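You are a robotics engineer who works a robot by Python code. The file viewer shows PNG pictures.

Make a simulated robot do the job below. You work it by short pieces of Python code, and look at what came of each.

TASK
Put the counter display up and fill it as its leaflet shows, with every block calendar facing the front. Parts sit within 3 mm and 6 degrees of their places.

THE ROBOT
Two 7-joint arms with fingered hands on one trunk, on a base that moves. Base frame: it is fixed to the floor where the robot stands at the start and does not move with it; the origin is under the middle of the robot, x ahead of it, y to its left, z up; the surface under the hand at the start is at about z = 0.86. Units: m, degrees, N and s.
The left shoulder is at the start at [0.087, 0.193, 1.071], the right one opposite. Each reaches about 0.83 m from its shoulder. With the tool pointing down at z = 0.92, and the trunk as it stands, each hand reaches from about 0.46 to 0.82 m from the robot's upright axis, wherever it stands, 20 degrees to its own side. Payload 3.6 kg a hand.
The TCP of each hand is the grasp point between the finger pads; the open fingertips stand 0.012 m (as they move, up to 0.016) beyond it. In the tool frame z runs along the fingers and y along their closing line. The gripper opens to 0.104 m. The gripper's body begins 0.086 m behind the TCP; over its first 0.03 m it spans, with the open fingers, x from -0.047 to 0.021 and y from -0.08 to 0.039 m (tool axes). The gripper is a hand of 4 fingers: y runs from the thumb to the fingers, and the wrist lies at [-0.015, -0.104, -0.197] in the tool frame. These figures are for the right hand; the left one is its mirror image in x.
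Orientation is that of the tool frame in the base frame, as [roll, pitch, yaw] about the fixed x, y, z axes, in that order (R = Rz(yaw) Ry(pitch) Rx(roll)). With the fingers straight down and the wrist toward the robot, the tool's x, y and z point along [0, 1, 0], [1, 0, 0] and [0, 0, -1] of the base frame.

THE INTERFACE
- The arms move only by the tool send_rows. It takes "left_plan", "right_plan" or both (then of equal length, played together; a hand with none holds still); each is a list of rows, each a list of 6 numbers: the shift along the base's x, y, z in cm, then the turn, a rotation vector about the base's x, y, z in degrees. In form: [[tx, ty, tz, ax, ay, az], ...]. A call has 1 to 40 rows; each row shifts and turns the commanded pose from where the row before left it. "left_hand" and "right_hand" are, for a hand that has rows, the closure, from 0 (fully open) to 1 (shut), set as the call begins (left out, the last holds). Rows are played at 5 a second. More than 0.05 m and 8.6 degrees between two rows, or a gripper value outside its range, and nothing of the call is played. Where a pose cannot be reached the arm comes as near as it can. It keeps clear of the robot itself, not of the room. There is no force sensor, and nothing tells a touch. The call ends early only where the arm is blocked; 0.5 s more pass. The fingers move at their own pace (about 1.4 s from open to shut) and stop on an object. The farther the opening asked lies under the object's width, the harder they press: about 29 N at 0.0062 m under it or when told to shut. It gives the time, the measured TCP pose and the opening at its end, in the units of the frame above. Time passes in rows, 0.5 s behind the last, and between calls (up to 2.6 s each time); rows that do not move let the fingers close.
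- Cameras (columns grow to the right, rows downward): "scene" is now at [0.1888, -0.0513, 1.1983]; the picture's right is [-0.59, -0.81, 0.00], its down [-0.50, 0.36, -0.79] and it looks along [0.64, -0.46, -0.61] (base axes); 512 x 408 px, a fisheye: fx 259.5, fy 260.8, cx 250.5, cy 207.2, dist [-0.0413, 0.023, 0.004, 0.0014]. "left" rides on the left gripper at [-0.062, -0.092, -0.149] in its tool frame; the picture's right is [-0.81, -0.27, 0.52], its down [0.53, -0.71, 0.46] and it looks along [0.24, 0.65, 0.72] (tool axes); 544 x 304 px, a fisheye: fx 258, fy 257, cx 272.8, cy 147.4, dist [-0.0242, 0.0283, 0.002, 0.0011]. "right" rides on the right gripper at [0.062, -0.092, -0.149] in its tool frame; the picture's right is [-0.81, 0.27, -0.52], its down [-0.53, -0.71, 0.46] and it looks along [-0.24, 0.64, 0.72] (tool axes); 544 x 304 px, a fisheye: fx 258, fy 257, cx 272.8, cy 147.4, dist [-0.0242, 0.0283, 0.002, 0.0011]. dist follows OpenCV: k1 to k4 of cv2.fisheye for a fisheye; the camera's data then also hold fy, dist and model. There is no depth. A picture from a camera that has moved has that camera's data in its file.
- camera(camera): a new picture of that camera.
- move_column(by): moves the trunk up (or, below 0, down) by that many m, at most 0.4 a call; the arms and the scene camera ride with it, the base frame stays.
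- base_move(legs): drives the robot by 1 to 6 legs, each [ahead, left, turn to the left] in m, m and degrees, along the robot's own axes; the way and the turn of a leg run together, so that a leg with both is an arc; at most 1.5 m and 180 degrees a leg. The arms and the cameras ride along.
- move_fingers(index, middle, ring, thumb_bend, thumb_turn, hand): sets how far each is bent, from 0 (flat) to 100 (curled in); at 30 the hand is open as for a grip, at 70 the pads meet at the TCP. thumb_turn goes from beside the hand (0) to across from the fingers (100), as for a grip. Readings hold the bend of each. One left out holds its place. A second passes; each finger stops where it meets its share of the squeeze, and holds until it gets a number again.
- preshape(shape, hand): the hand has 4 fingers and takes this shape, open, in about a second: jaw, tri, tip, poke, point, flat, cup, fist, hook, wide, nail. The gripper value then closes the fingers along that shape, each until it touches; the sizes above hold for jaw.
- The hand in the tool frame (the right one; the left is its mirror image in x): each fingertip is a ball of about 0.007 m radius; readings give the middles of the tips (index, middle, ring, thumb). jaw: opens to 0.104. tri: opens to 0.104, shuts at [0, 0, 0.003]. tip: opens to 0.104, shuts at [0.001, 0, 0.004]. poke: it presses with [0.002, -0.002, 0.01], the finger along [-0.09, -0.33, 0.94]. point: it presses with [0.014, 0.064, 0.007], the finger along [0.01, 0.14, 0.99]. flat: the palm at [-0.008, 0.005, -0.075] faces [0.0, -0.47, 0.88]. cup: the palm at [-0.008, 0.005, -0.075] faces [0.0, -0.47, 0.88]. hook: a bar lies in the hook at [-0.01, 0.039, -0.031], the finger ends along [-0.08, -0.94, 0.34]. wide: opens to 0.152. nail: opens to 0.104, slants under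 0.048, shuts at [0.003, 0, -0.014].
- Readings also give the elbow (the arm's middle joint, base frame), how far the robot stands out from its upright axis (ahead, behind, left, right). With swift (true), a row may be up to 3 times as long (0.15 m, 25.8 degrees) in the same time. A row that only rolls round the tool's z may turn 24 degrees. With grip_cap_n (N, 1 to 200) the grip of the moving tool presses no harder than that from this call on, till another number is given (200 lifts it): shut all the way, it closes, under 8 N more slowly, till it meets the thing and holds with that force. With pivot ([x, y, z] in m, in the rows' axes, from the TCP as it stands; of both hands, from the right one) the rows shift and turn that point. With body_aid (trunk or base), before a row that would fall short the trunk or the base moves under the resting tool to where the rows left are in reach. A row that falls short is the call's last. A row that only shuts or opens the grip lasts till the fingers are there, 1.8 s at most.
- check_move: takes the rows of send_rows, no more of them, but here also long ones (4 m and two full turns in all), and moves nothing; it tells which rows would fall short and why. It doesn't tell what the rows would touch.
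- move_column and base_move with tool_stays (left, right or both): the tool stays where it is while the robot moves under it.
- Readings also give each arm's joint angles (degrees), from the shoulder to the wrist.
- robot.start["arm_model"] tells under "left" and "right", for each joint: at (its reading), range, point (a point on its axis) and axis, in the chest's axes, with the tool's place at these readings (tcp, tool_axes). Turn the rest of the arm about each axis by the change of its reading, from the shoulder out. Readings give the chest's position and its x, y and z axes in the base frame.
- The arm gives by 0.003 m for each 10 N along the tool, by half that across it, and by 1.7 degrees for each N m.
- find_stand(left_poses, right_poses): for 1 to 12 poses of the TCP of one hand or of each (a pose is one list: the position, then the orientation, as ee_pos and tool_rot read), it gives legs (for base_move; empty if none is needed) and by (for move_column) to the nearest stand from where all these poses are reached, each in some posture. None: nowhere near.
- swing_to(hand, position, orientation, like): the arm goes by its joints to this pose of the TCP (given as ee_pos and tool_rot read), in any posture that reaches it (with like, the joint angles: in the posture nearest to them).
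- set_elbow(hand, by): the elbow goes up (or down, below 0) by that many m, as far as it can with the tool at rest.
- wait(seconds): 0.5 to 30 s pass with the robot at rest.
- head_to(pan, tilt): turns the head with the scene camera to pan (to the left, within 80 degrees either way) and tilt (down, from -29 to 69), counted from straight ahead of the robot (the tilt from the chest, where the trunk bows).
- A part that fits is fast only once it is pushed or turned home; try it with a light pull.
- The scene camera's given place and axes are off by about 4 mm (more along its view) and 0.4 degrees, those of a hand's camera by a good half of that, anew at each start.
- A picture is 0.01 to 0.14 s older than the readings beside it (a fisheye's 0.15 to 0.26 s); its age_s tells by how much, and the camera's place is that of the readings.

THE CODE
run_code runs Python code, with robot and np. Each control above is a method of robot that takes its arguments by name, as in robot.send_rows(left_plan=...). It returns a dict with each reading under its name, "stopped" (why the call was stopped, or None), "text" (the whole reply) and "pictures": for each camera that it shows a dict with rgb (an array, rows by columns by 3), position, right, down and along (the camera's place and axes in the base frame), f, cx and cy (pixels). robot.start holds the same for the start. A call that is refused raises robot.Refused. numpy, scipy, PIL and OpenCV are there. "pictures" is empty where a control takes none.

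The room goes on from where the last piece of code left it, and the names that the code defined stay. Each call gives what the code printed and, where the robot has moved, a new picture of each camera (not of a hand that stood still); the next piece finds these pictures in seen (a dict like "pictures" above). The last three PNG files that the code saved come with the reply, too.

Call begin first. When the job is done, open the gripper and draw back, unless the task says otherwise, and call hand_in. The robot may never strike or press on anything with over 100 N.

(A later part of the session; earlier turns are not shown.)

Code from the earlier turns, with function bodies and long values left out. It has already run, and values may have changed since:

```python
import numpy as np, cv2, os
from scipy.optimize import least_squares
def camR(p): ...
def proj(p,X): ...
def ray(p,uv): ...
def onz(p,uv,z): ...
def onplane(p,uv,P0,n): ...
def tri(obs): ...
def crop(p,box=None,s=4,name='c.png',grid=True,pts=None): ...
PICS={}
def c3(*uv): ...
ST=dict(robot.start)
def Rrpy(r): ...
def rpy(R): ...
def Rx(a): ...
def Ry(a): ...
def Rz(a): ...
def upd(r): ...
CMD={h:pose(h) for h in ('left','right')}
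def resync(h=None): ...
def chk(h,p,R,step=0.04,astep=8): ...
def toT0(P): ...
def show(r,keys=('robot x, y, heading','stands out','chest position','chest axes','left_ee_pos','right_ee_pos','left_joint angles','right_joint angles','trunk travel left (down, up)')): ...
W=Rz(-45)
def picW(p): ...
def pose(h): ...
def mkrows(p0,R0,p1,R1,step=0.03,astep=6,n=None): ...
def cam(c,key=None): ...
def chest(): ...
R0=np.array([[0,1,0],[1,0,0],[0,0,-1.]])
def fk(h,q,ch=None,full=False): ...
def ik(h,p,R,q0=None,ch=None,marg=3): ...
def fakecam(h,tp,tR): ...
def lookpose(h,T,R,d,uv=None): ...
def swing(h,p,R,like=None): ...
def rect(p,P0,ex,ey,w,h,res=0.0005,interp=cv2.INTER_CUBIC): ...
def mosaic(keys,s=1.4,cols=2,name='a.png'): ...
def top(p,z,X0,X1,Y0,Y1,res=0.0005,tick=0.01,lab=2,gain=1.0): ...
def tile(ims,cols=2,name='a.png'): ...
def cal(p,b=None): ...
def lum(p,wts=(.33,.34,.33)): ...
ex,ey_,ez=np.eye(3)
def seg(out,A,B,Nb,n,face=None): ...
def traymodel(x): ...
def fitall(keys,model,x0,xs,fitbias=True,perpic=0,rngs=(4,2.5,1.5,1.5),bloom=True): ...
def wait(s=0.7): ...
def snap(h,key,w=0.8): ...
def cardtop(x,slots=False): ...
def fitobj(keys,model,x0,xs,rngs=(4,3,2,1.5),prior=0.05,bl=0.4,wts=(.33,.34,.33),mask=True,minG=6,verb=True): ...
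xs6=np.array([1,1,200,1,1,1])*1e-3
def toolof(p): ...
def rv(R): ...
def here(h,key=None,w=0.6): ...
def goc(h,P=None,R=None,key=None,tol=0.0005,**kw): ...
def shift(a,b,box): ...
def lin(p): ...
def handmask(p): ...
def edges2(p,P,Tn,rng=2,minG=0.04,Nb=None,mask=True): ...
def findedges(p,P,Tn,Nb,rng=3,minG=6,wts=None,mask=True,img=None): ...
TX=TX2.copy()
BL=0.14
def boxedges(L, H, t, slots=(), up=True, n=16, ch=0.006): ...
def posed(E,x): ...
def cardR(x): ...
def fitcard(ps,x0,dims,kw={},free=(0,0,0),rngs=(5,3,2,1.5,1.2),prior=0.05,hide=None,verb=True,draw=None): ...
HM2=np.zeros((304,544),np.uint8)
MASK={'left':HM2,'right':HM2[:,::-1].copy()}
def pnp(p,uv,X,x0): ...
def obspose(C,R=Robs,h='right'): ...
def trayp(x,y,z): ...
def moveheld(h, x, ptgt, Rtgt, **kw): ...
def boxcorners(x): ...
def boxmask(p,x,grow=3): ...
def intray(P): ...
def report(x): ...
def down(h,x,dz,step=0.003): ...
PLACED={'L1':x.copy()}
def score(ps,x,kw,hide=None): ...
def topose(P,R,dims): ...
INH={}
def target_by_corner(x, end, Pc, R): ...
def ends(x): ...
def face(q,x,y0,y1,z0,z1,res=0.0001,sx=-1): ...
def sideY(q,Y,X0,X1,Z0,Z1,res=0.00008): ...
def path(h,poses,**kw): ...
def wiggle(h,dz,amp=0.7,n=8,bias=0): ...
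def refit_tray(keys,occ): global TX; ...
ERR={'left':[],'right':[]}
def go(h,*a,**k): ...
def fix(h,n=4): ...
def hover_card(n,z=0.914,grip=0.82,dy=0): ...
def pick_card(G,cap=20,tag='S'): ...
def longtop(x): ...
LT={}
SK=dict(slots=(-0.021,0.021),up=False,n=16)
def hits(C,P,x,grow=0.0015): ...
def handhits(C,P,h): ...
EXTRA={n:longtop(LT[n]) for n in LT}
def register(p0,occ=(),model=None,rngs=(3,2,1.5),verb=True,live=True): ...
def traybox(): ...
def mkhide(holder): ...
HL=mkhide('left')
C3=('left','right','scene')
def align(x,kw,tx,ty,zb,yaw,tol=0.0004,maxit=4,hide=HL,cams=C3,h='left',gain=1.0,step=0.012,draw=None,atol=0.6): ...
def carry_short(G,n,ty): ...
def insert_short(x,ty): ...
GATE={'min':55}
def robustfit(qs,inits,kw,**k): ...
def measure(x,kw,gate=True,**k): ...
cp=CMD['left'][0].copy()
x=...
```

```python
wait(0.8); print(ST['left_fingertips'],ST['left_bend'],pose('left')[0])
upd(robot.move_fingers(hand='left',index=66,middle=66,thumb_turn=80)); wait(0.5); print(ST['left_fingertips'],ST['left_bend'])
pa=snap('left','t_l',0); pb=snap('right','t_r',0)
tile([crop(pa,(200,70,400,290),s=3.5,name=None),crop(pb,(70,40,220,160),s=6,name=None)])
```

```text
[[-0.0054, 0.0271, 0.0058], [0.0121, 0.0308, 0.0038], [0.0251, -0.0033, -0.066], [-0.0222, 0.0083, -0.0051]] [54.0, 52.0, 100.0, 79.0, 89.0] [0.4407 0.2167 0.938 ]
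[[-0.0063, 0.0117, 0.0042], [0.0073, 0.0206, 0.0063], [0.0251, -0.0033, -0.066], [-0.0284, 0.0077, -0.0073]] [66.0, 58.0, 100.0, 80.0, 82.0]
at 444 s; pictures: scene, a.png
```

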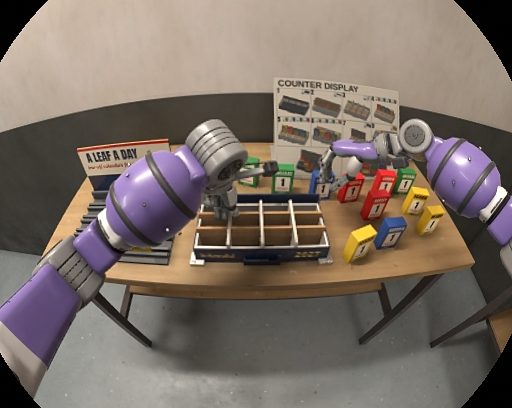

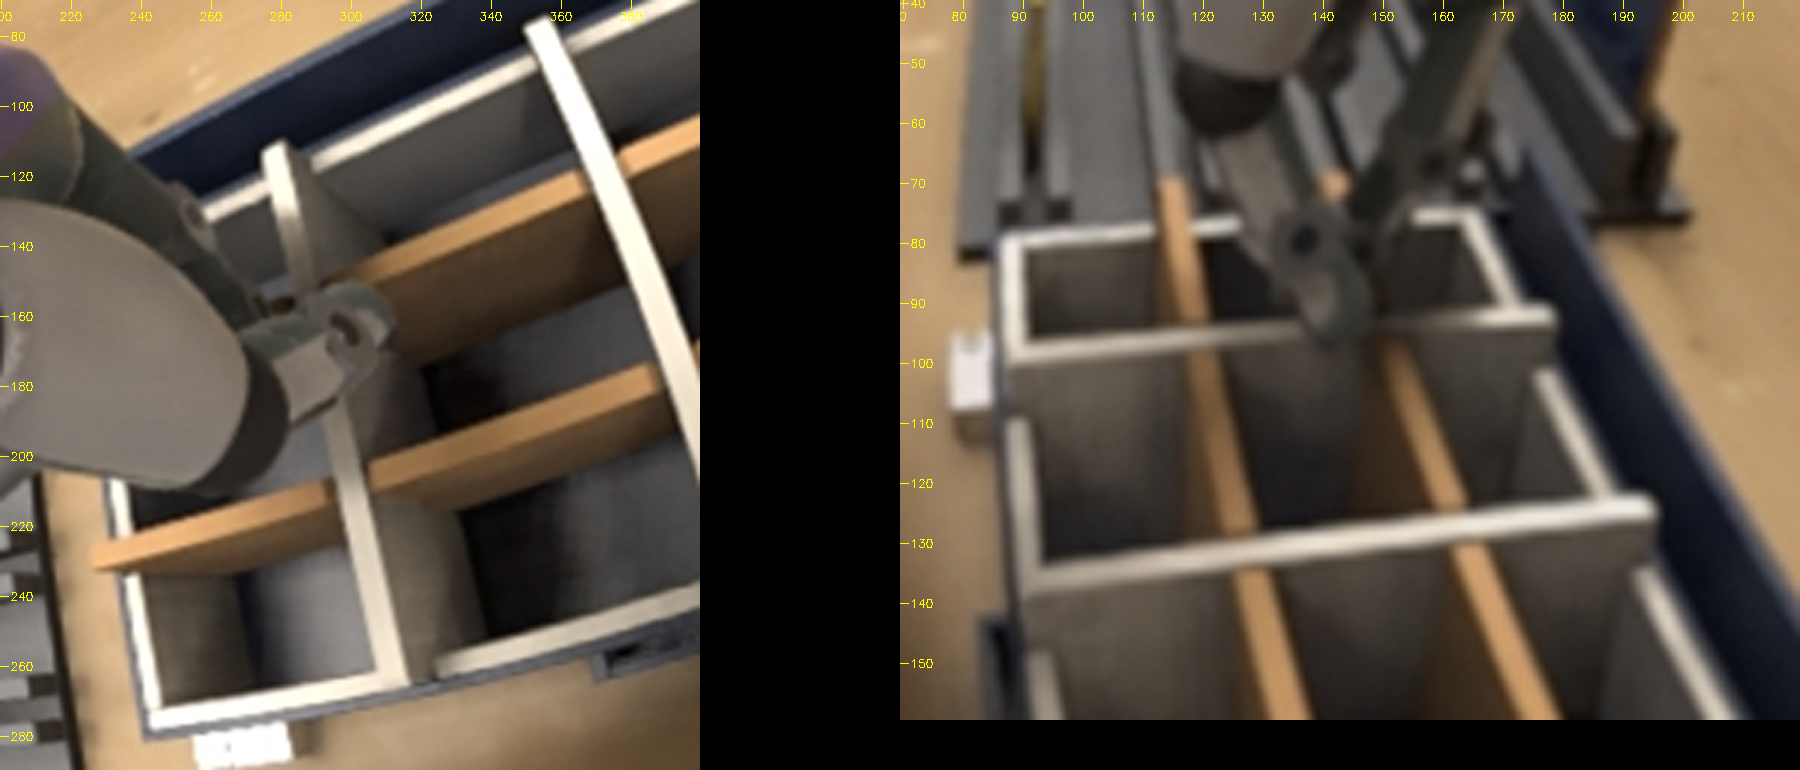

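```python
go('left',CMD['left'][0]+[0,0,0.02],step=0.005); go('left',CMD['left'][0]+[0,0,0.07],step=0.02,quiet=True)
go('left',[0.44,0.30,1.04],R0,quiet=True)
upd(robot.preshape(shape='jaw',hand='left')); go('left',grip=0.9,cap=200,extra=5,quiet=True); MASK['left']=HM2; print(ST['left_fingertips'])
PLACED['S3']=np.r_[trayp(0,0.07,0.9222),0,0,TX[2]-90,0.0639,0.0595,0.0058]
go('left',[0.46,0.24,1.01],R0,quiet=True); snap('left','e0')
go('left',[0.48,0.22,1.02],Ry(20)@R0,quiet=True); snap('left','e1')
go('left',[0.44,0.45,1.08],R0,quiet=True)
go('right',[0.48,0.05,1.02],Ry(20)@R0,quiet=True); snap('right','e2')
go('right',[0.45,0.03,1.02],Rz(45)@R0,quiet=True); snap('right','e3')
go('right',[0.60,0.03,1.02],Ry(20)@Rz(20)@R0,quiet=True); snap('right','e4')
go('right',[0.55,-0.10,1.03],Ry(10)@R0,quiet=True); snap('right','e5')
go('right',[0.47,-0.22,1.04],Ry(10)@R0,quiet=True); snap('right','e6')
go('right',[0.53,-0.32,1.04],R0,quiet=True); snap('right','e7')
go('right',[0.47,-0.43,1.04],Ry(10)@R0,quiet=True); snap('right','e8')
go('right',[0.45,-0.48,1.08],Ry(-10)@R0,quiet=True); snap('right','e9')
upd(robot.head_to(pan=-25,tilt=40)); snap('scene','e10')
mosaic([f'e{i}' for i in range(1,10)],s=1.05,cols=3)
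tile([top(register(k,verb=False,live=False),0.9222,0.37,0.55,-0.02,0.30,res=0.0004) for k in ('e1','e2')],name='b.png')
```

```text
left at [0.4446 0.2192 0.9533] err mm [ 0.2  0.3 -1.3] deg [0.1 0.1 0.1] w 0.0112 t 444.9
[[-0.0065, 0.0116, 0.004], [0.0115, 0.0116, 0.0033], [0.0271, 0.0128, 0.0004], [0.0002, -0.0126, 0.0025]]
at 479 s; pictures: scene, right, left, a.png, b.png
```

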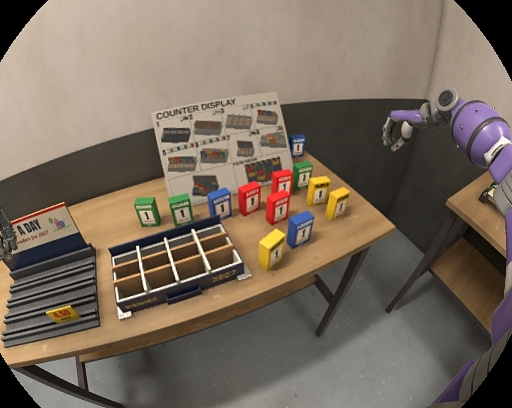

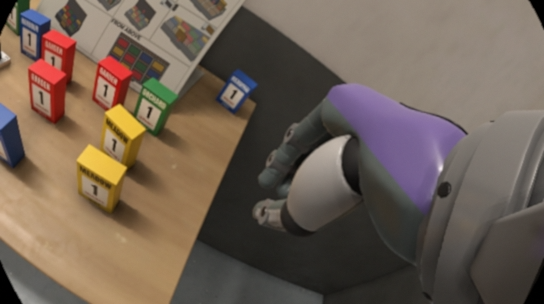

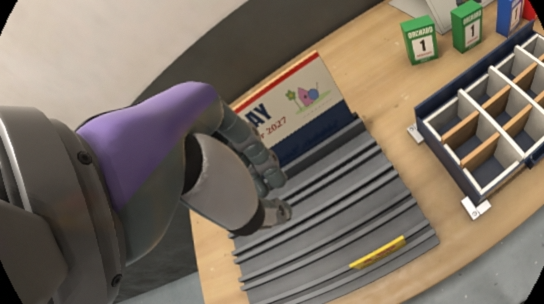

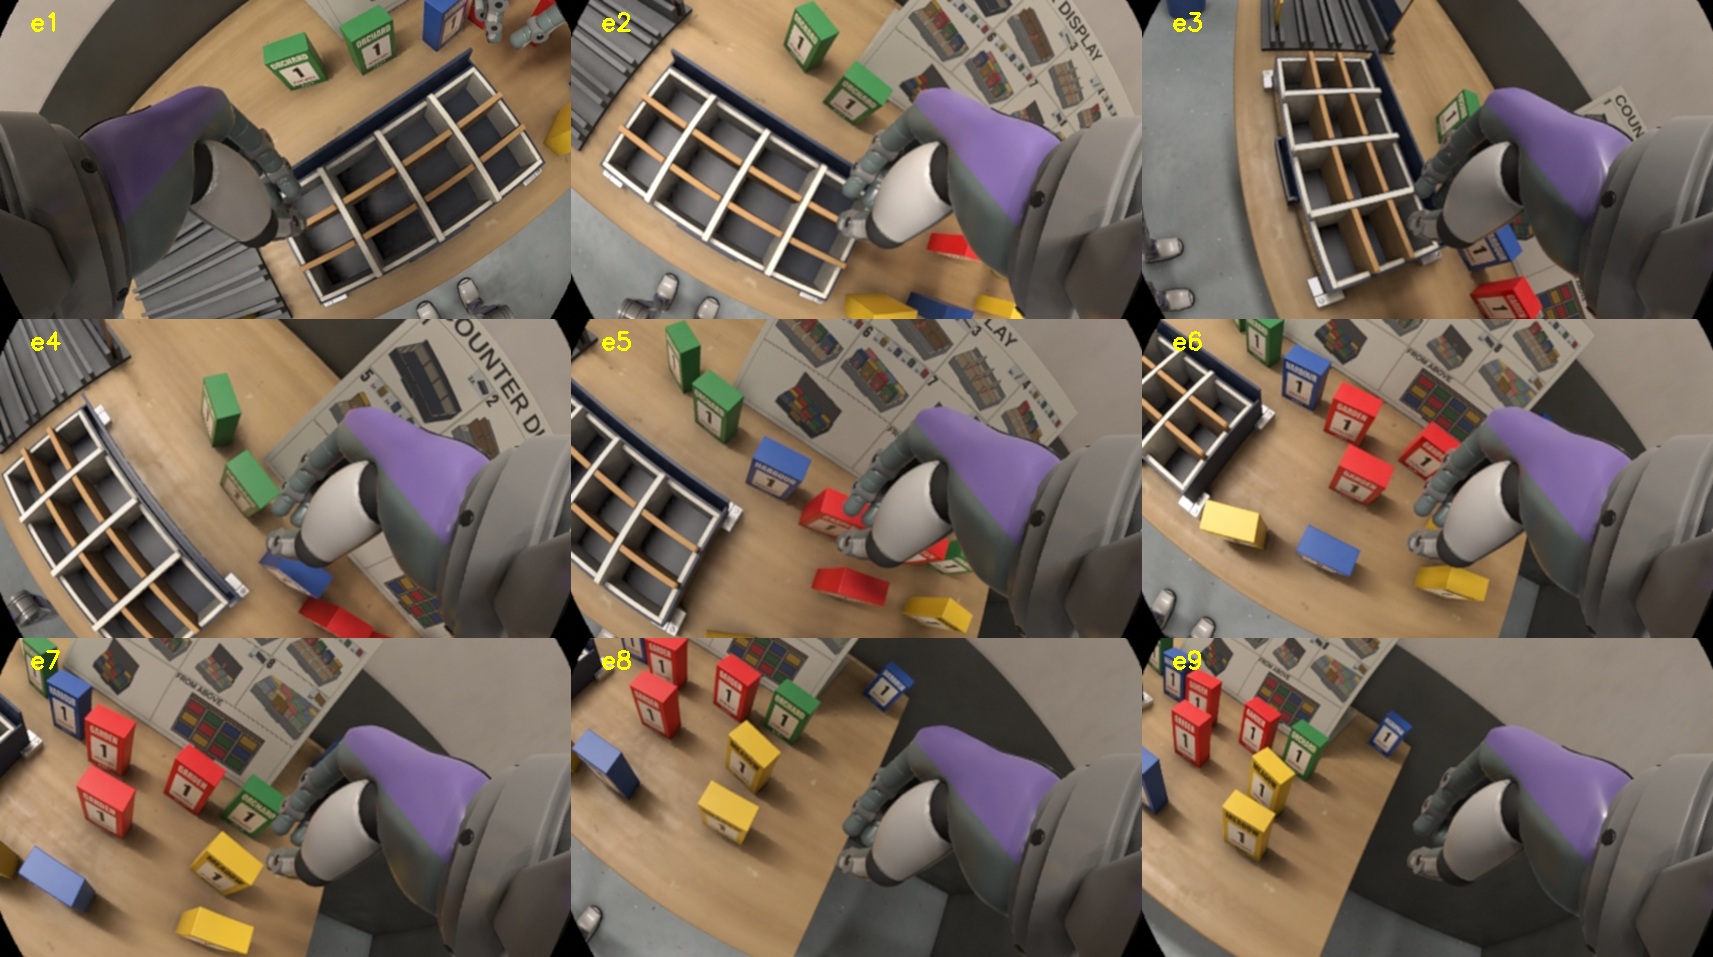

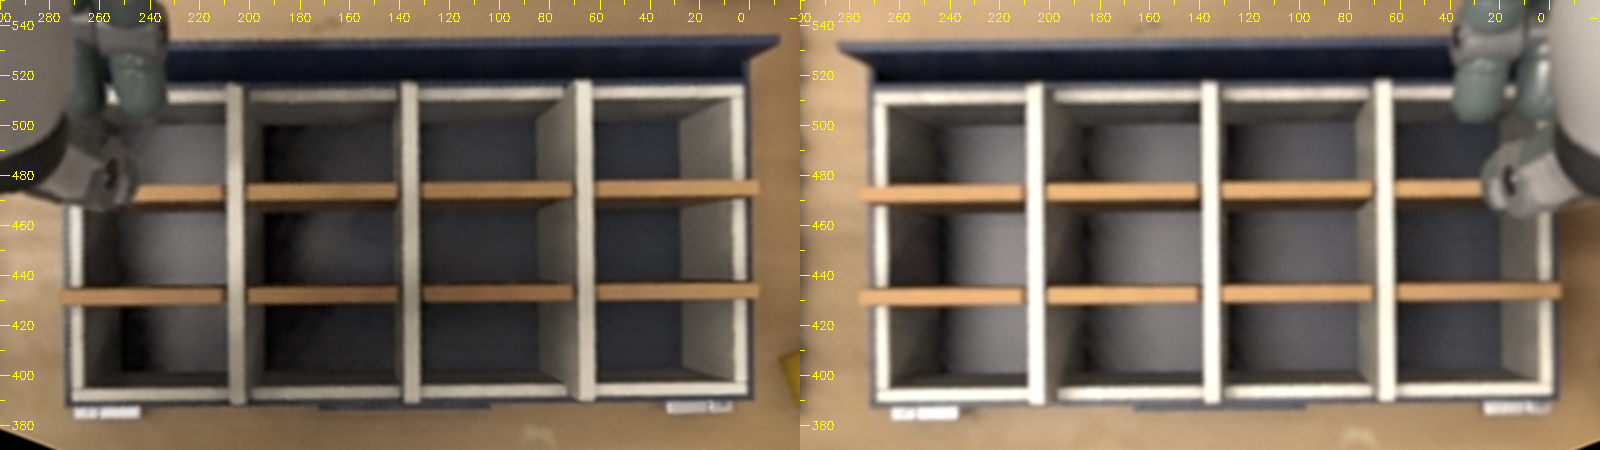

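```python
qs=[register(k,verb=False,live=False) for k in ('e0','e1','e2','e3','e4')]
for n,yy in (('S1',-0.07),('S2',0),('S3',0.07)):
    r=fitobj(qs,cardtop,np.r_[trayp(0,yy,0)[:2],TX[2]-90,0.9222,0.0639,0.0056],xs6,rngs=(2,1.5),bl=BL); print(n,r,intray(np.r_[r[:2],0]))
    PLACED[n]=np.r_[r[:2],0.9222,0,0,r[2],0.0639,0.0595,0.0058]; EXTRA[n]=cardtop(r)
for n in ('L1','L2'):
    LT[n]=fitobj(qs,longtop,LT[n],np.r_[xs6,0],rngs=(2,1.5),bl=BL); print(n,LT[n],intray(np.r_[LT[n][:2],0]))
    m=longtop(LT[n]); keep=np.abs(m[1][:,1])>0.9; keep|=np.abs(intray(m[0])[:,1])>0.13
    EXTRA[n]=tuple(a[keep] for a in m); PLACED[n][:2]=LT[n][:2]
tile([top(cal(PICS[k]),0.945,0.35,0.95,-0.52,0.22,res=0.0009,tick=0.02,lab=2) for k in ('e10','e6','e8','e5')])
```

```text
27/0.07 30/0.07 30/0.06 27/0.13 30/0.09
S1 [  0.4534   0.0658 -89.3431   0.9223   0.0634   0.0054] [[-0.0005 -0.0701  0.    ]]
30/0.08 30/0.11 30/0.08 30/0.28 30/0.11
S2 [  0.4526   0.1356 -89.4994   0.9225   0.0633   0.0054] [[-0.0006 -0.0002  0.    ]]
30/0.12 30/0.11 30/0.07 27/0.22 30/0.11
S3 [  0.4519   0.2057 -89.5359   0.9226   0.0633   0.0054] [[-0.0005  0.0698  0.    ]]
56/0.09 52/0.09 50/0.09 58/0.14 58/0.12
L1 [0.4737 0.1361 0.5697 0.9221 0.1397 0.0053 0.009 ] [[ 0.0206 -0.      0.    ]]
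56/0.11 55/0.10 58/0.13 56/0.11 50/0.11
L2 [0.4323 0.1362 0.5652 0.9222 0.1398 0.0054 0.0093] [[-0.0208  0.0005  0.    ]]
at 479 s; pictures: a.png
```

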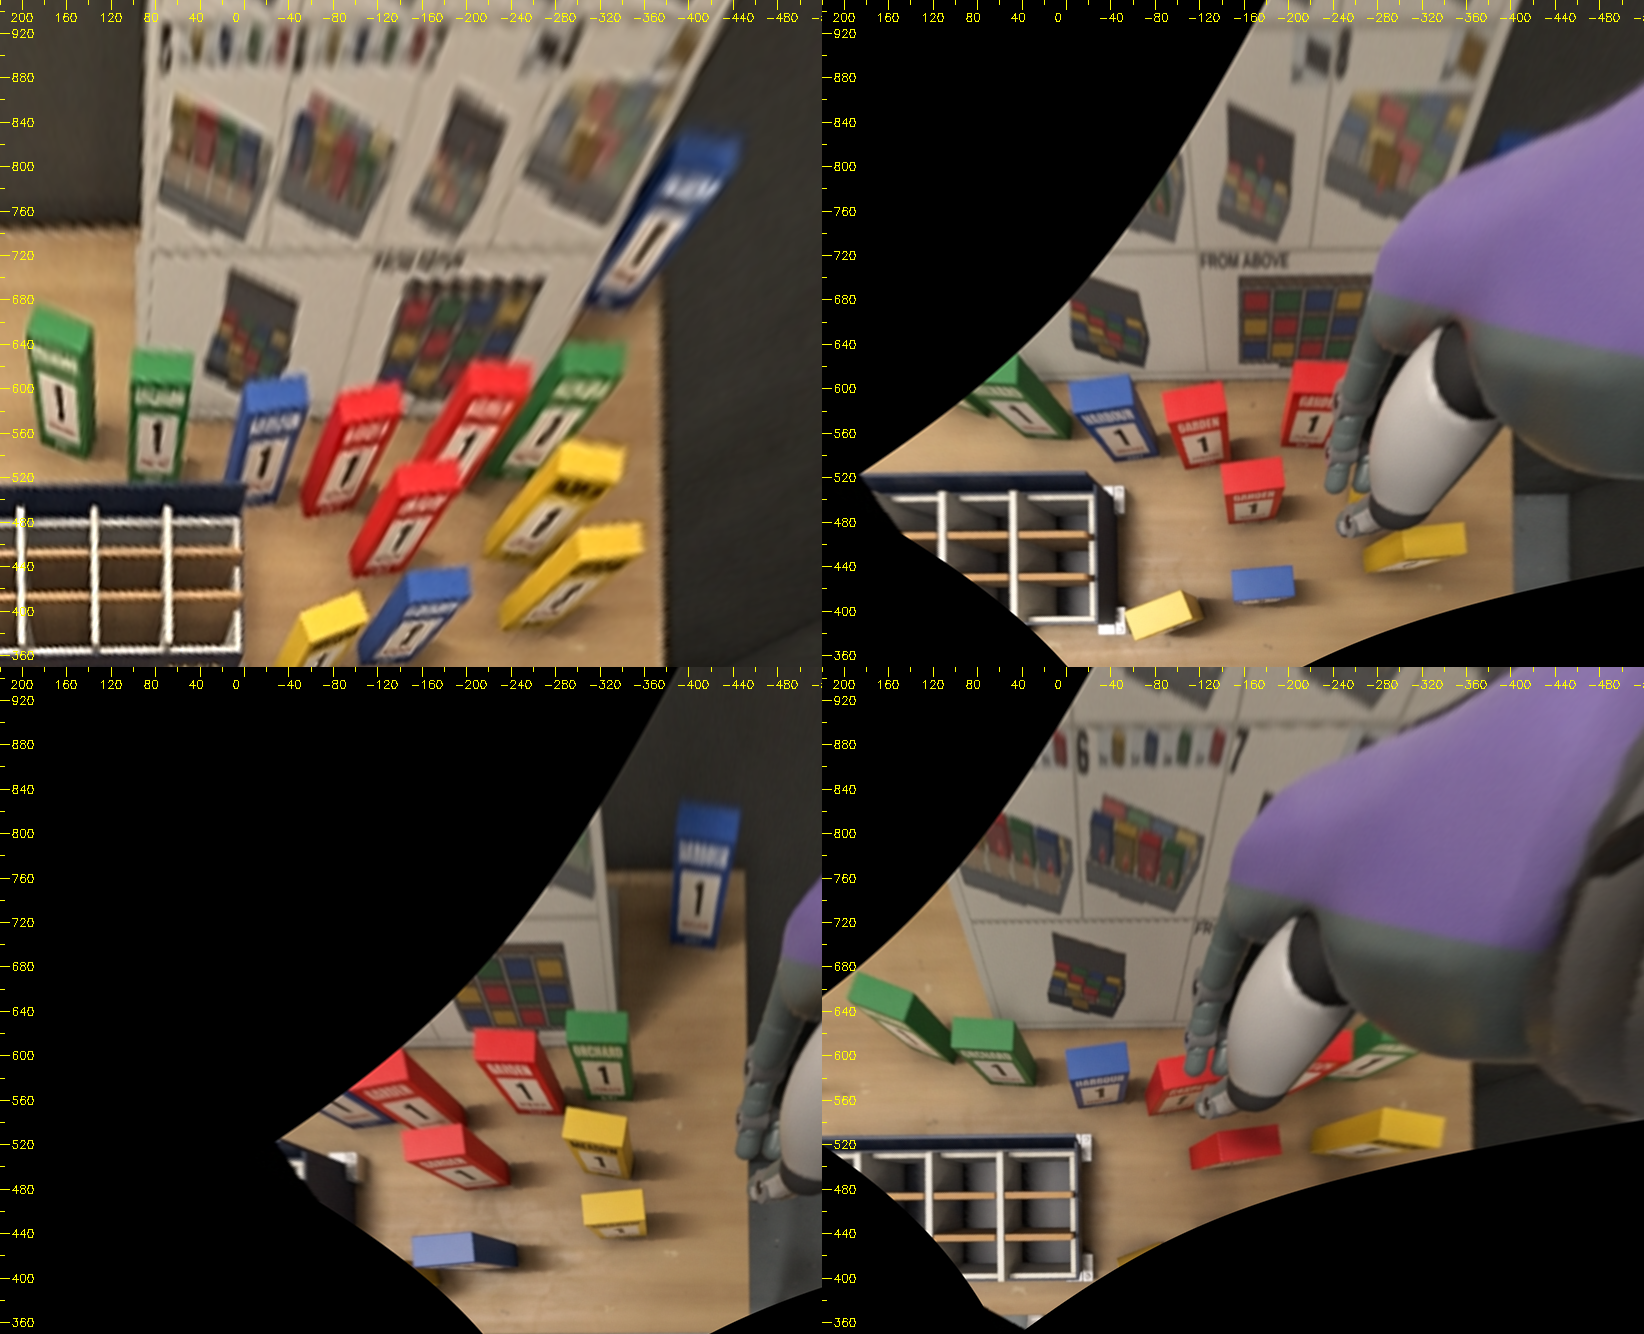

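```python
_boxedges=boxedges
def boxedges(L,H,t,slots=(),up=True,n=16,ch=0.006,cal_=False):
    if not cal_: return _boxedges(L,H,t,slots,up,n,ch)
    out=[]
    def sg(A,B,f1,f2,n):
        A=np.array(A,float);B=np.array(B,float); T=(B-A)/np.linalg.norm(B-A)
        for s in (np.arange(n)+1)/(n+1): out.append(np.r_[A+(B-A)*s,T,0,0,0,f1,f2])
    for s in (-1,1):
        sg([s*t/2,-L,0],[s*t/2,L,0],s*ex,ez,9); sg([s*t/2,-L,-H],[s*t/2,L,-H],s*ex,-ez,7)
        sg([-t/2,s*L,0],[t/2,s*L,0],s*ey_,ez,6); sg([-t/2,s*L,-H],[t/2,s*L,-H],s*ey_,-ez,4)
        for e in (-1,1): sg([s*t/2,e*L,0],[s*t/2,e*L,-H],s*ex,e*ey_,11)
    return np.array(out)
CK=dict(cal_=True)
CAL0=dict(G1=(0.660,0.166,-17),G2=(0.620,0.075,-3),B1=(0.595,-0.030,5),R1=(0.590,-0.115,8),R2=(0.523,-0.168,6),R3=(0.610,-0.232,0),G3=(0.627,-0.318,0),Y1=(0.537,-0.315,-7),Y2=(0.463,-0.333,3),B2=(0.425,-0.176,3),Y3=(0.396,-0.083,20),B3=(0.812,-0.417,-5))
CD=np.array([0.0275,0.085,0.028])
CAL={n:np.r_[a,b,0.9455,0,0,c,CD] for n,(a,b,c) in CAL0.items()}
def hidecal(me):
    def hide(p,P):
        C=p['position']; bad=hits(C,P,np.r_[trayp(0.004,0,0.925),0,0,TX[2],0.145,0.065,0.145],0.0)
        for k,o in CAL.items():
            if k!=me: bad|=hits(C,P,o,0.001)
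        return bad
    return hide
def fitstand(n,qs,x0,free=(0,0,0,0),rngs=(3,2,1.5),hide=None,verb=True):
    # upright box on the table: x,y,yaw (+ztop,L,H,t)
    x=x0.copy(); sc=np.r_[1e-3,1e-3,0.5,np.array(free)*1e-3]; z=np.zeros(7)
    def X(z):
        v=x.copy(); d=z*sc; v[[0,1,5,2,6,7,8]]+=d; return v
    hide=hide or hidecal(n)
    for rng in rngs:
        xx=X(z); E=boxedges(*xx[6:],**CK); P,(T,N,F1,F2),R=posed(E,xx); obs=[]
        for p in qs:
            v=p['position']-P; v/=np.linalg.norm(v,axis=1)[:,None]
            vis=((np.sum(v*F1,1)>0.05)|(np.sum(v*F2,1)>0.05))&~hide(p,P); ii=np.where(vis)[0]
            if len(ii)==0: obs.append(([],0,0)); continue
            idx,uv,nn=edges2(p,P[ii],T[ii],rng,0.08); obs.append((ii[idx],uv,nn))
        def f(z,split=False):
            v=X(z); E2=E.copy(); E2[:,:3]*=np.array([v[8]/xx[8],v[6]/xx[6],v[7]/xx[7]]); P=posed(E2,v)[0]
            r=[np.sum((proj(p,P[idx])-uv)*nn,1)/0.4 if len(idx) else np.zeros(0) for p,(idx,uv,nn) in zip(qs,obs)]
            return r if split else np.concatenate(r+[z*0.05])
        z=least_squares(f,z,loss='cauchy',f_scale=rng,max_nfev=20).x
    r=np.concatenate(f(z,True)); v=X(z)
    if verb: print(n,len(r),'res %.2f'%(np.median(np.abs(r))*.4*1.48),np.round(v[[0,1,2]]*1000,1),'yaw %.1f'%v[5],np.round(v[6:]*1000,1))
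    return v
qs=[register(f'e{i}',verb=False,live=False) if i in (0,1,2,3,4,5,6,10) else cal(PICS[f'e{i}']) for i in range(11)]
for n in CAL: CAL[n]=fitstand(n,qs,CAL[n],free=(1,1,1,1),rngs=(4,3,2,1.5))
```

```text
G1 411 res 0.31 [654.3 166.9 943.2] yaw -22.2 [27.5 69.8 29.3]
G2 439 res 0.23 [620.7  74.1 943.1] yaw -4.0 [27.8 85.  27.9]
B1 462 res 0.32 [596.6 -29.9 942.9] yaw 7.9 [27.8 85.  27.6]
R1 443 res 0.35 [ 588.8 -114.4  943. ] yaw 10.9 [27.7 84.7 27.8]
R2 460 res 0.45 [ 522.4 -167.4  942.8] yaw 7.2 [27.7 74.6 27.5]
R3 292 res 0.37 [ 611.1 -232.3  942.6] yaw -2.3 [27.7 72.5 27.7]
G3 228 res 0.58 [ 627.9 -316.2  940.6] yaw -0.3 [27.  66.  32.6]
Y1 296 res 0.42 [ 536.4 -314.3  942.5] yaw -9.5 [27.7 72.7 27.6]
Y2 338 res 0.35 [ 463.7 -331.4  942.6] yaw 5.7 [27.7 75.6 27.5]
B2 285 res 0.57 [ 425.6 -176.7  942.8] yaw 4.2 [27.3 85.8 27. ]
Y3 187 res 0.29 [395.8 -81.8 943. ] yaw 20.9 [27.7 76.7 27.5]
B3 180 res 0.31 [ 820.8 -419.2  935.8] yaw -10.3 [19.4 66.1 37.4]
at 479 s; pictures: none, as the robot has not moved
```

```python
CD=np.array([0.0277,0.085,0.0277])
for n in CAL:
    v=CAL[n].copy(); v[6:]=CD; v[2]=0.943
    if n in('G3','B3','G1'): v[[0,1,5]]=CAL0[n]
    CAL[n]=fitstand(n,qs,v,rngs=(3,2,1.5))
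CELL={(r,c):(0.0421*(1-r),[0.1051,0.035,-0.035,-0.1051][c]) for r in range(3) for c in range(4)}
c0,Cc=chest(); print(c0)
QN=[75,40,-50,90,50,-75,40]
for dX,dY in [(0,0),(0.03,-0.07),(0.05,-0.12)]:
    ch=(c0+[dX,dY,0],Cc); print('--',dX,dY)
    for n,P,yaw in [(n,CAL[n][:3],CAL[n][5]) for n in ('G1','R3','G3','Y1','Y2','Y3','B3')]+[(k,trayp(*CELL[k],0.945),0) for k in ((0,0),(2,0),(2,3))]+[('up',trayp(*CELL[(2,0)],1.05),0)]:
        q,e=ik('right',np.array(P),Rz(yaw)@R0,QN,ch); print(n,q,e)
```

```text
G1 386 res 0.28 [655.  166.9 943. ] yaw -22.0 [27.7 85.  27.7]
G2 432 res 0.25 [620.8  74.1 943. ] yaw -3.8 [27.7 85.  27.7]
B1 460 res 0.33 [596.5 -29.9 943. ] yaw 7.8 [27.7 85.  27.7]
R1 445 res 0.34 [ 588.8 -114.4  943. ] yaw 10.9 [27.7 85.  27.7]
R2 435 res 0.40 [ 522.3 -167.4  943. ] yaw 7.2 [27.7 85.  27.7]
R3 298 res 0.35 [ 610.9 -232.3  943. ] yaw -2.1 [27.7 85.  27.7]
G3 215 res 0.48 [ 627.7 -316.2  943. ] yaw -1.5 [27.7 85.  27.7]
Y1 300 res 0.45 [ 536.3 -314.3  943. ] yaw -9.1 [27.7 85.  27.7]
Y2 330 res 0.34 [ 463.7 -331.4  943. ] yaw 5.7 [27.7 85.  27.7]
B2 278 res 0.74 [ 425.5 -176.6  943. ] yaw 3.9 [27.7 85.  27.7]
Y3 179 res 0.31 [395.7 -81.7 943. ] yaw 20.8 [27.7 85.  27.7]
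B3 159 res 0.43 [ 812.2 -417.2  943. ] yaw -6.2 [27.7 85.  27.7]
[-0.0505  0.1525  1.2302]
-- 0 0
G1 [102. -16. -67.  11.  30. -57.  59.] 20.8
R3 [ 91.  37. -50.  43.  59. -56.   1.] 0.0
G3 [ 99.  31. -42.  11.  64. -47. -27.] 18.5
Y1 [ 75.  52. -35.  63.  55. -62.   7.] 0.0
Y2 [ 56.  62. -20.  75.  70. -62. -11.] 0.0
Y3 [ 66.  67. -50. 119.  56. -60.  28.] 0.0
B3 [ 97.  30. -54.  11.  61. -18. -10.] 178.3
(0, 0) [101.   5. -89.  78.  43. -78.  77.] 0.0
(2, 0) [106.   9. -97.  98.  45. -85.  94.] 0.0
(2, 3) [ 88.  47. -76. 120.  38. -82.  72.] 0.0
up [123.   9. -96. 100.  62. -85.  94.] 0.0
-- 0.03 -0.07
G1 [104. -20. -90.  16.  49. -60.  70.] 22.6
R3 [ 86.  44. -57.  68.  53. -60.  23.] 0.0
G3 [ 88.  40. -47.  47.  59. -57.  -0.] 0.0
Y1 [ 68.  57. -38.  84.  50. -65.  27.] 0.0
Y2 [ 45.  66. -17.  96.  64. -62.   8.] 0.0
Y3 [ 68.  60. -55. 128.  46. -70.  42.] 0.0
B3 [ 98.  27. -56.  11.  62. -22.  -8.] 131.3
(0, 0) [102.  -6. -90.  71.  43. -80.  82.] 0.0
(2, 0) [106.  -3. -98.  91.  46. -88.  99.] 0.0
(2, 3) [ 98.  36. -89. 122.  38. -87.  87.] 0.0
up [124.  -3. -96.  93.  64. -87.  99.] 0.0
-- 0.05 -0.12
G1 [103. -20. -90.  25.  46. -63.  78.] 30.8
R3 [ 84.  43. -58.  79.  48. -65.  34.] 0.0
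G3 [ 83.  44. -50.  65.  54. -61.  15.] 0.0
Y1 [ 67.  58. -41.  95.  46. -69.  37.] 0.0
Y2 [ 40.  66. -15. 107.  58. -64.  18.] 0.0
Y3 [ 72.  53. -62. 132.  40. -77.  51.] 0.0
B3 [ 99.  24. -58.  11.  62. -26.  -6.] 101.5
(0, 0) [101. -15. -90.  63.  42. -81.  83.] 0.0
(2, 0) [104. -13. -97.  83.  45. -90.  99.] 0.0
(2, 3) [ 107.   26. -100.  121.   42.  -87.  100.] 0.0
up [124. -13. -96.  85.  65. -89. 100.] 0.0
at 479 s; pictures: none, as the robot has not moved
```

```python
go('right',[0.42,-0.2,1.08],R0,quiet=True)
go('left',[0.40,0.50,1.10],Rz(-40)@R0,quiet=True)
def basemove(legs):
    e={h:(pose(h)) for h in ('left','right')}
    r=upd(robot.base_move(legs=legs)); wait(0.8); resync(); ERR['left'].clear(); ERR['right'].clear()
    b=ST['robot x, y, heading']; print('base',W.T@np.array([b[0],b[1],0]),b[2]+45, r.get('stopped'))
basemove([[0.03,-0.07,0]])
upd(robot.preshape(shape='tri',hand='right'))
RoL=Rx(-20)@Rz(-55)@R0
PL=obspose([0.40,0.52,1.14],RoL,'left'); print(PL,chk('left',PL,RoL)[:60]); go('left',PL,RoL,quiet=True); snap('left','f0')
upd(robot.head_to(pan=0,tilt=45)); snap('scene','f1')
go('right',[0.47,0.0,1.03],Ry(10)@R0,grip=0.55,quiet=True); snap('right','f2')
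for k in ('f0','f1','f2'): register(k); print(k,np.round((register(k,verb=False)['position']-cal(PICS[k])['position'])*1000,1))
print(ST['right_fingertips'],ST['right_joint angles'])
```

```text
base [-0.0583  0.0831  0.    ] 0.10000000000000142 None
[0.5027 0.4305 1.0136] every row is in reach
left fingertips at the last pose, as n
[l 288 0.20 2.0] f0 [-1.7 -1.7  1.1]
[s 301 0.24 0.7] f1 [0.6 0.1 0.4]
[r 306 0.09 0.9] f2 [-0.2 -1.  -0.7]
[[0.0083, 0.0301, 0.0041], [-0.0073, 0.0305, 0.0038], [-0.0251, -0.0071, -0.0553], [0.0001, -0.0304, 0.0029]] [104.5, 35.0, -76.4, 103.4, 60.6, -89.2, 65.1]
at 494 s; pictures: scene, right, left
```

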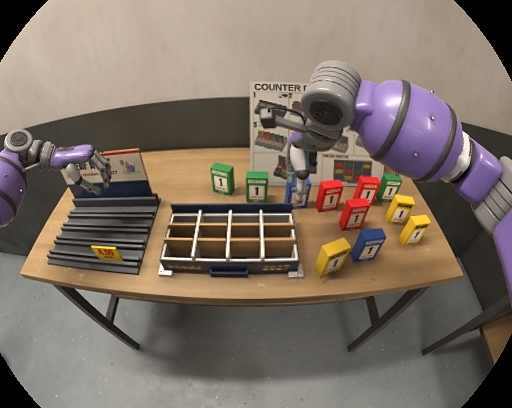

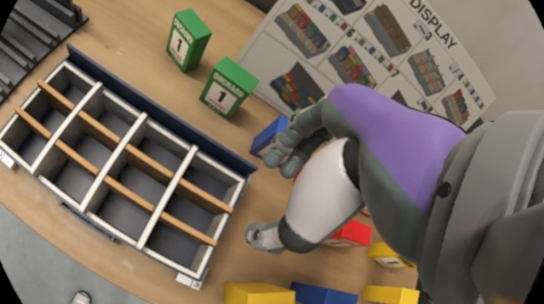

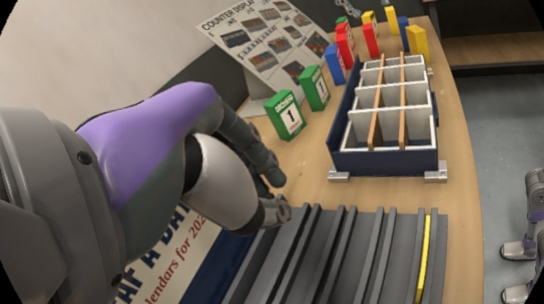

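```python
def poly(pts,mirror=False):
    m=np.zeros((304,544),np.uint8); cv2.fillPoly(m,[np.array(pts)],1); return m[:,::-1].copy() if mirror else m
pR=[(544,100),(465,105),(440,105),(380,82),(335,78),(318,95),(292,108),(270,132),(260,160),(268,178),(290,184),(280,214),(250,214),(243,232),(256,250),(300,256),(360,215),(400,265),(420,304),(544,304)]
MCAL={'right':poly(pR),'left':poly(pR,True)}
def hover_cal(h,n,depth=0.006):
    c=CAL[n]; Rg=Rz(c[5])@R0; G=np.array([c[0],c[1],c[2]-depth]); MASK[h]=MCAL[h]
    t=chk(h,G+[0,0,0.07],Rg); assert t.startswith('every'),t
    go(h,G+[0,0,0.085],Rg,grip=0.56,cap=200,quiet=True); go(h,G+[0,0,0.06],quiet=True); go(h,G+[0,0,0.045],quiet=True); fix(h,3)
    go(h,G+[0,0,0.035],Rg,quiet=True)
    p=snap(h,n+'pre',0.5); q=cal(p); v=fitstand(n,[q],c,rngs=(3,2,1.5)); tp=toolof(p)[0]
    print('rel',np.round((v[:2]-tp[:2])*1000,1),'cmd',np.round((CMD[h][0]-tp)*1000,1))
    return G,Rg
def grasp_cal(h,n,G,v=0.775,cap=12):
    go(h,G,step=0.012,quiet=True); go(h,grip=v,cap=cap,extra=4,quiet=True); print(ST[h+'_gripper_width'],ST[h+'_fingertips'])
    go(h,G+[0,0,0.015],step=0.005,quiet=True); go(h,G+[0,0,0.11],step=0.025,quiet=True)
    p=snap(h,n+'up',0.6); q=cal(p); x0=CAL[n].copy(); x0[:3]+=toolof(p)[0]-G
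    x=robustfit([q],[x0],CK,n=6,draw='a.png'); print(np.round(x[:3]-toolof(p)[0],4),np.round(x[3:6]-x0[3:6],1),ST[h+'_gripper_width'],ST[h+'_fingertips'])
    C=camR(q); INH[h]=(C.T@(x[:3]-q['position']),C.T@cardR(x)); del CAL[n]; return x
G,Rg=hover_cal('right','R1',0.008)
crop(PICS['R1pre'],(170,90,400,304),s=4,name='b.png')
```

```text
fix right [ 2.3  1.  -0.6] [-0.14  0.18  0.13]
R1 45 res 0.15 [ 588.8 -114.7  943. ] yaw 10.5 [27.7 85.  27.7]
rel [0.9 0.1] cmd [1.  0.4 1.3]
at 499 s; pictures: scene, right, b.png
```

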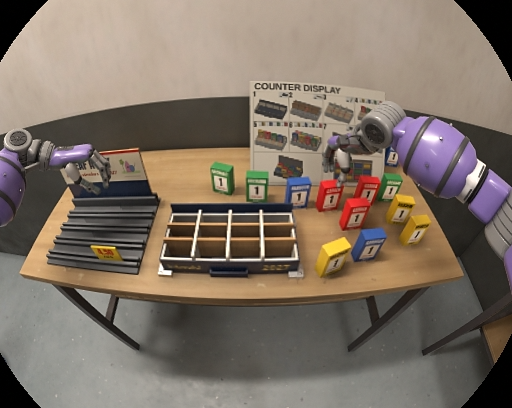

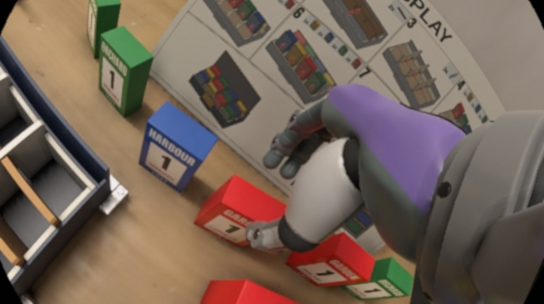

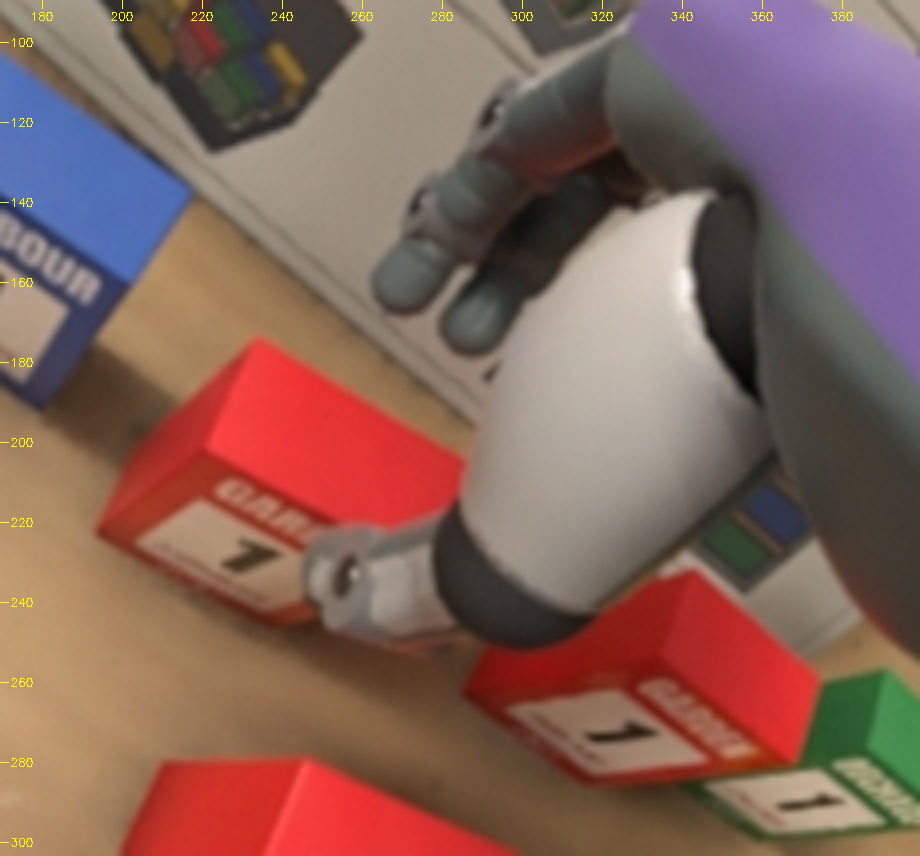

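```python
x=grasp_cal('right','R1',G)
```

```text
0.0247 [[0.008, 0.0181, 0.004], [-0.0094, 0.0182, 0.004], [-0.025, -0.0054, -0.0612], [-0.0002, -0.0207, 0.0035]]
45/0.13 sd [0.6  0.13 0.94] [0.13 0.18 0.18]
score 41 [-0.001  -0.0002  0.0079] [2.9 0.1 1.1] 0.0242 [[0.0086, 0.0181, 0.0038], [-0.0094, 0.0182, 0.004], [-0.0248, -0.0057, -0.0616], [0.0001, -0.0208, 0.0031]]
at 505 s; pictures: scene, right, a.png
```

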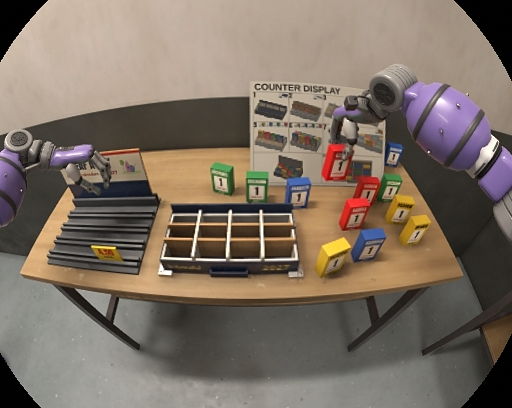

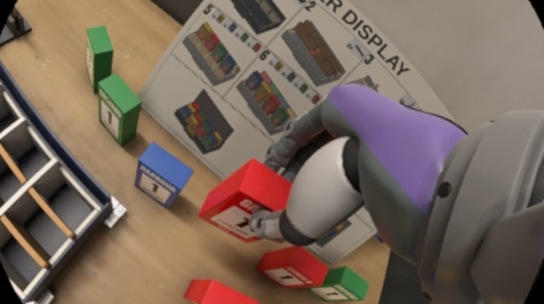

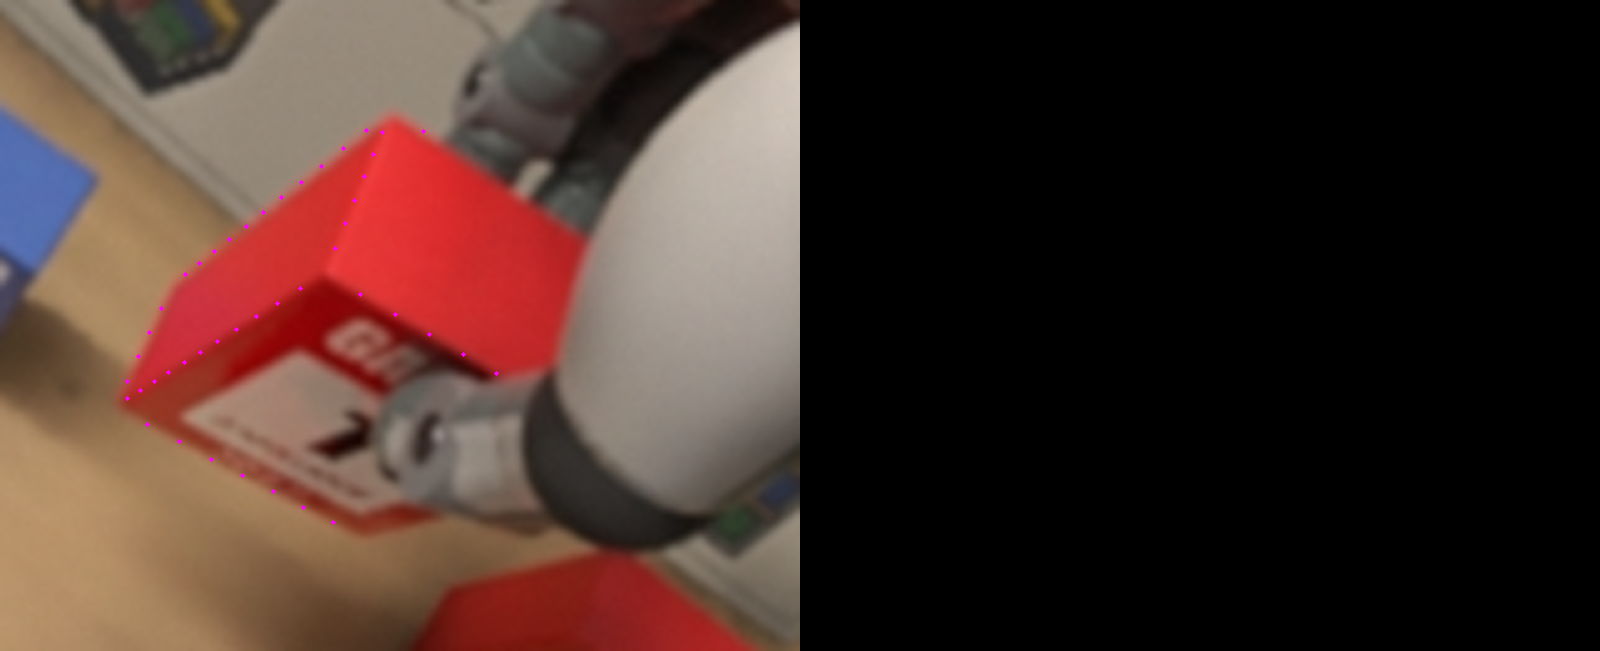

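```python
HR=mkhide('right'); HH={'right':HR,'left':HL}
def calrep(x):
    b=intray(x[:3]+cardR(x)@[0,0,-x[7]])[0]; return b
def cmeasure(h,x,draw=None,n=4,w=0.5):
    o='left' if h=='right' else 'right'
    return measure(x,CK,cams=(h,o,'scene'),hide=HH[h],n=n,draw=draw,w=w)
def over_cell(h,x,cell,zb=0.935):
    tx,ty=CELL[cell]
    x=moveheld(h,x,trayp(tx,ty,max(x[2],1.05)),Rz(TX[2]),step=0.025,quiet=True)
    x=cmeasure(h,x,n=6)
    x=moveheld(h,x,trayp(tx,ty,zb+x[7]),Rz(TX[2]),step=0.012,quiet=True)
    return cmeasure(h,x,draw='a.png')
GATE['min']=50
x=over_cell('right',x,(0,0)); print(ST['right_joint angles'])
```

```text
[r 142 0.09 1.4] [l 260 0.18 1.8] [s 302 0.24 0.2] 46/0.19 40/0.41 40/0.33 sd [0.16 0.08 0.18] [0.09 0.12 0.19]
score 77 bottom [ 41.7  79.5 965.1] [ 40.9 134.8 966.4] top [  42.7   77.6 1050.1] [  41.9  132.9 1051.3] ang [1.3  0.69 0.82] dims [27.7 85.  27.7]
[r 136 0.11 0.8] [l 241 0.20 2.2] [s 287 0.25 0.2] 45/0.13 44/0.58 42/0.47 sd [0.17 0.1  0.23] [0.09 0.1  0.19]
score 77 bottom [ 41.4  78.8 934.3] [ 42.2 134.2 935. ] top [  41.    77.8 1019.3] [  41.8  133.2 1020. ] ang [ 0.7  -0.2  -0.83] dims [27.7 85.  27.7]
[108.3, -8.7, -87.0, 69.8, 46.5, -88.5, 78.5]
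at 511 s; pictures: scene, right, a.png
```

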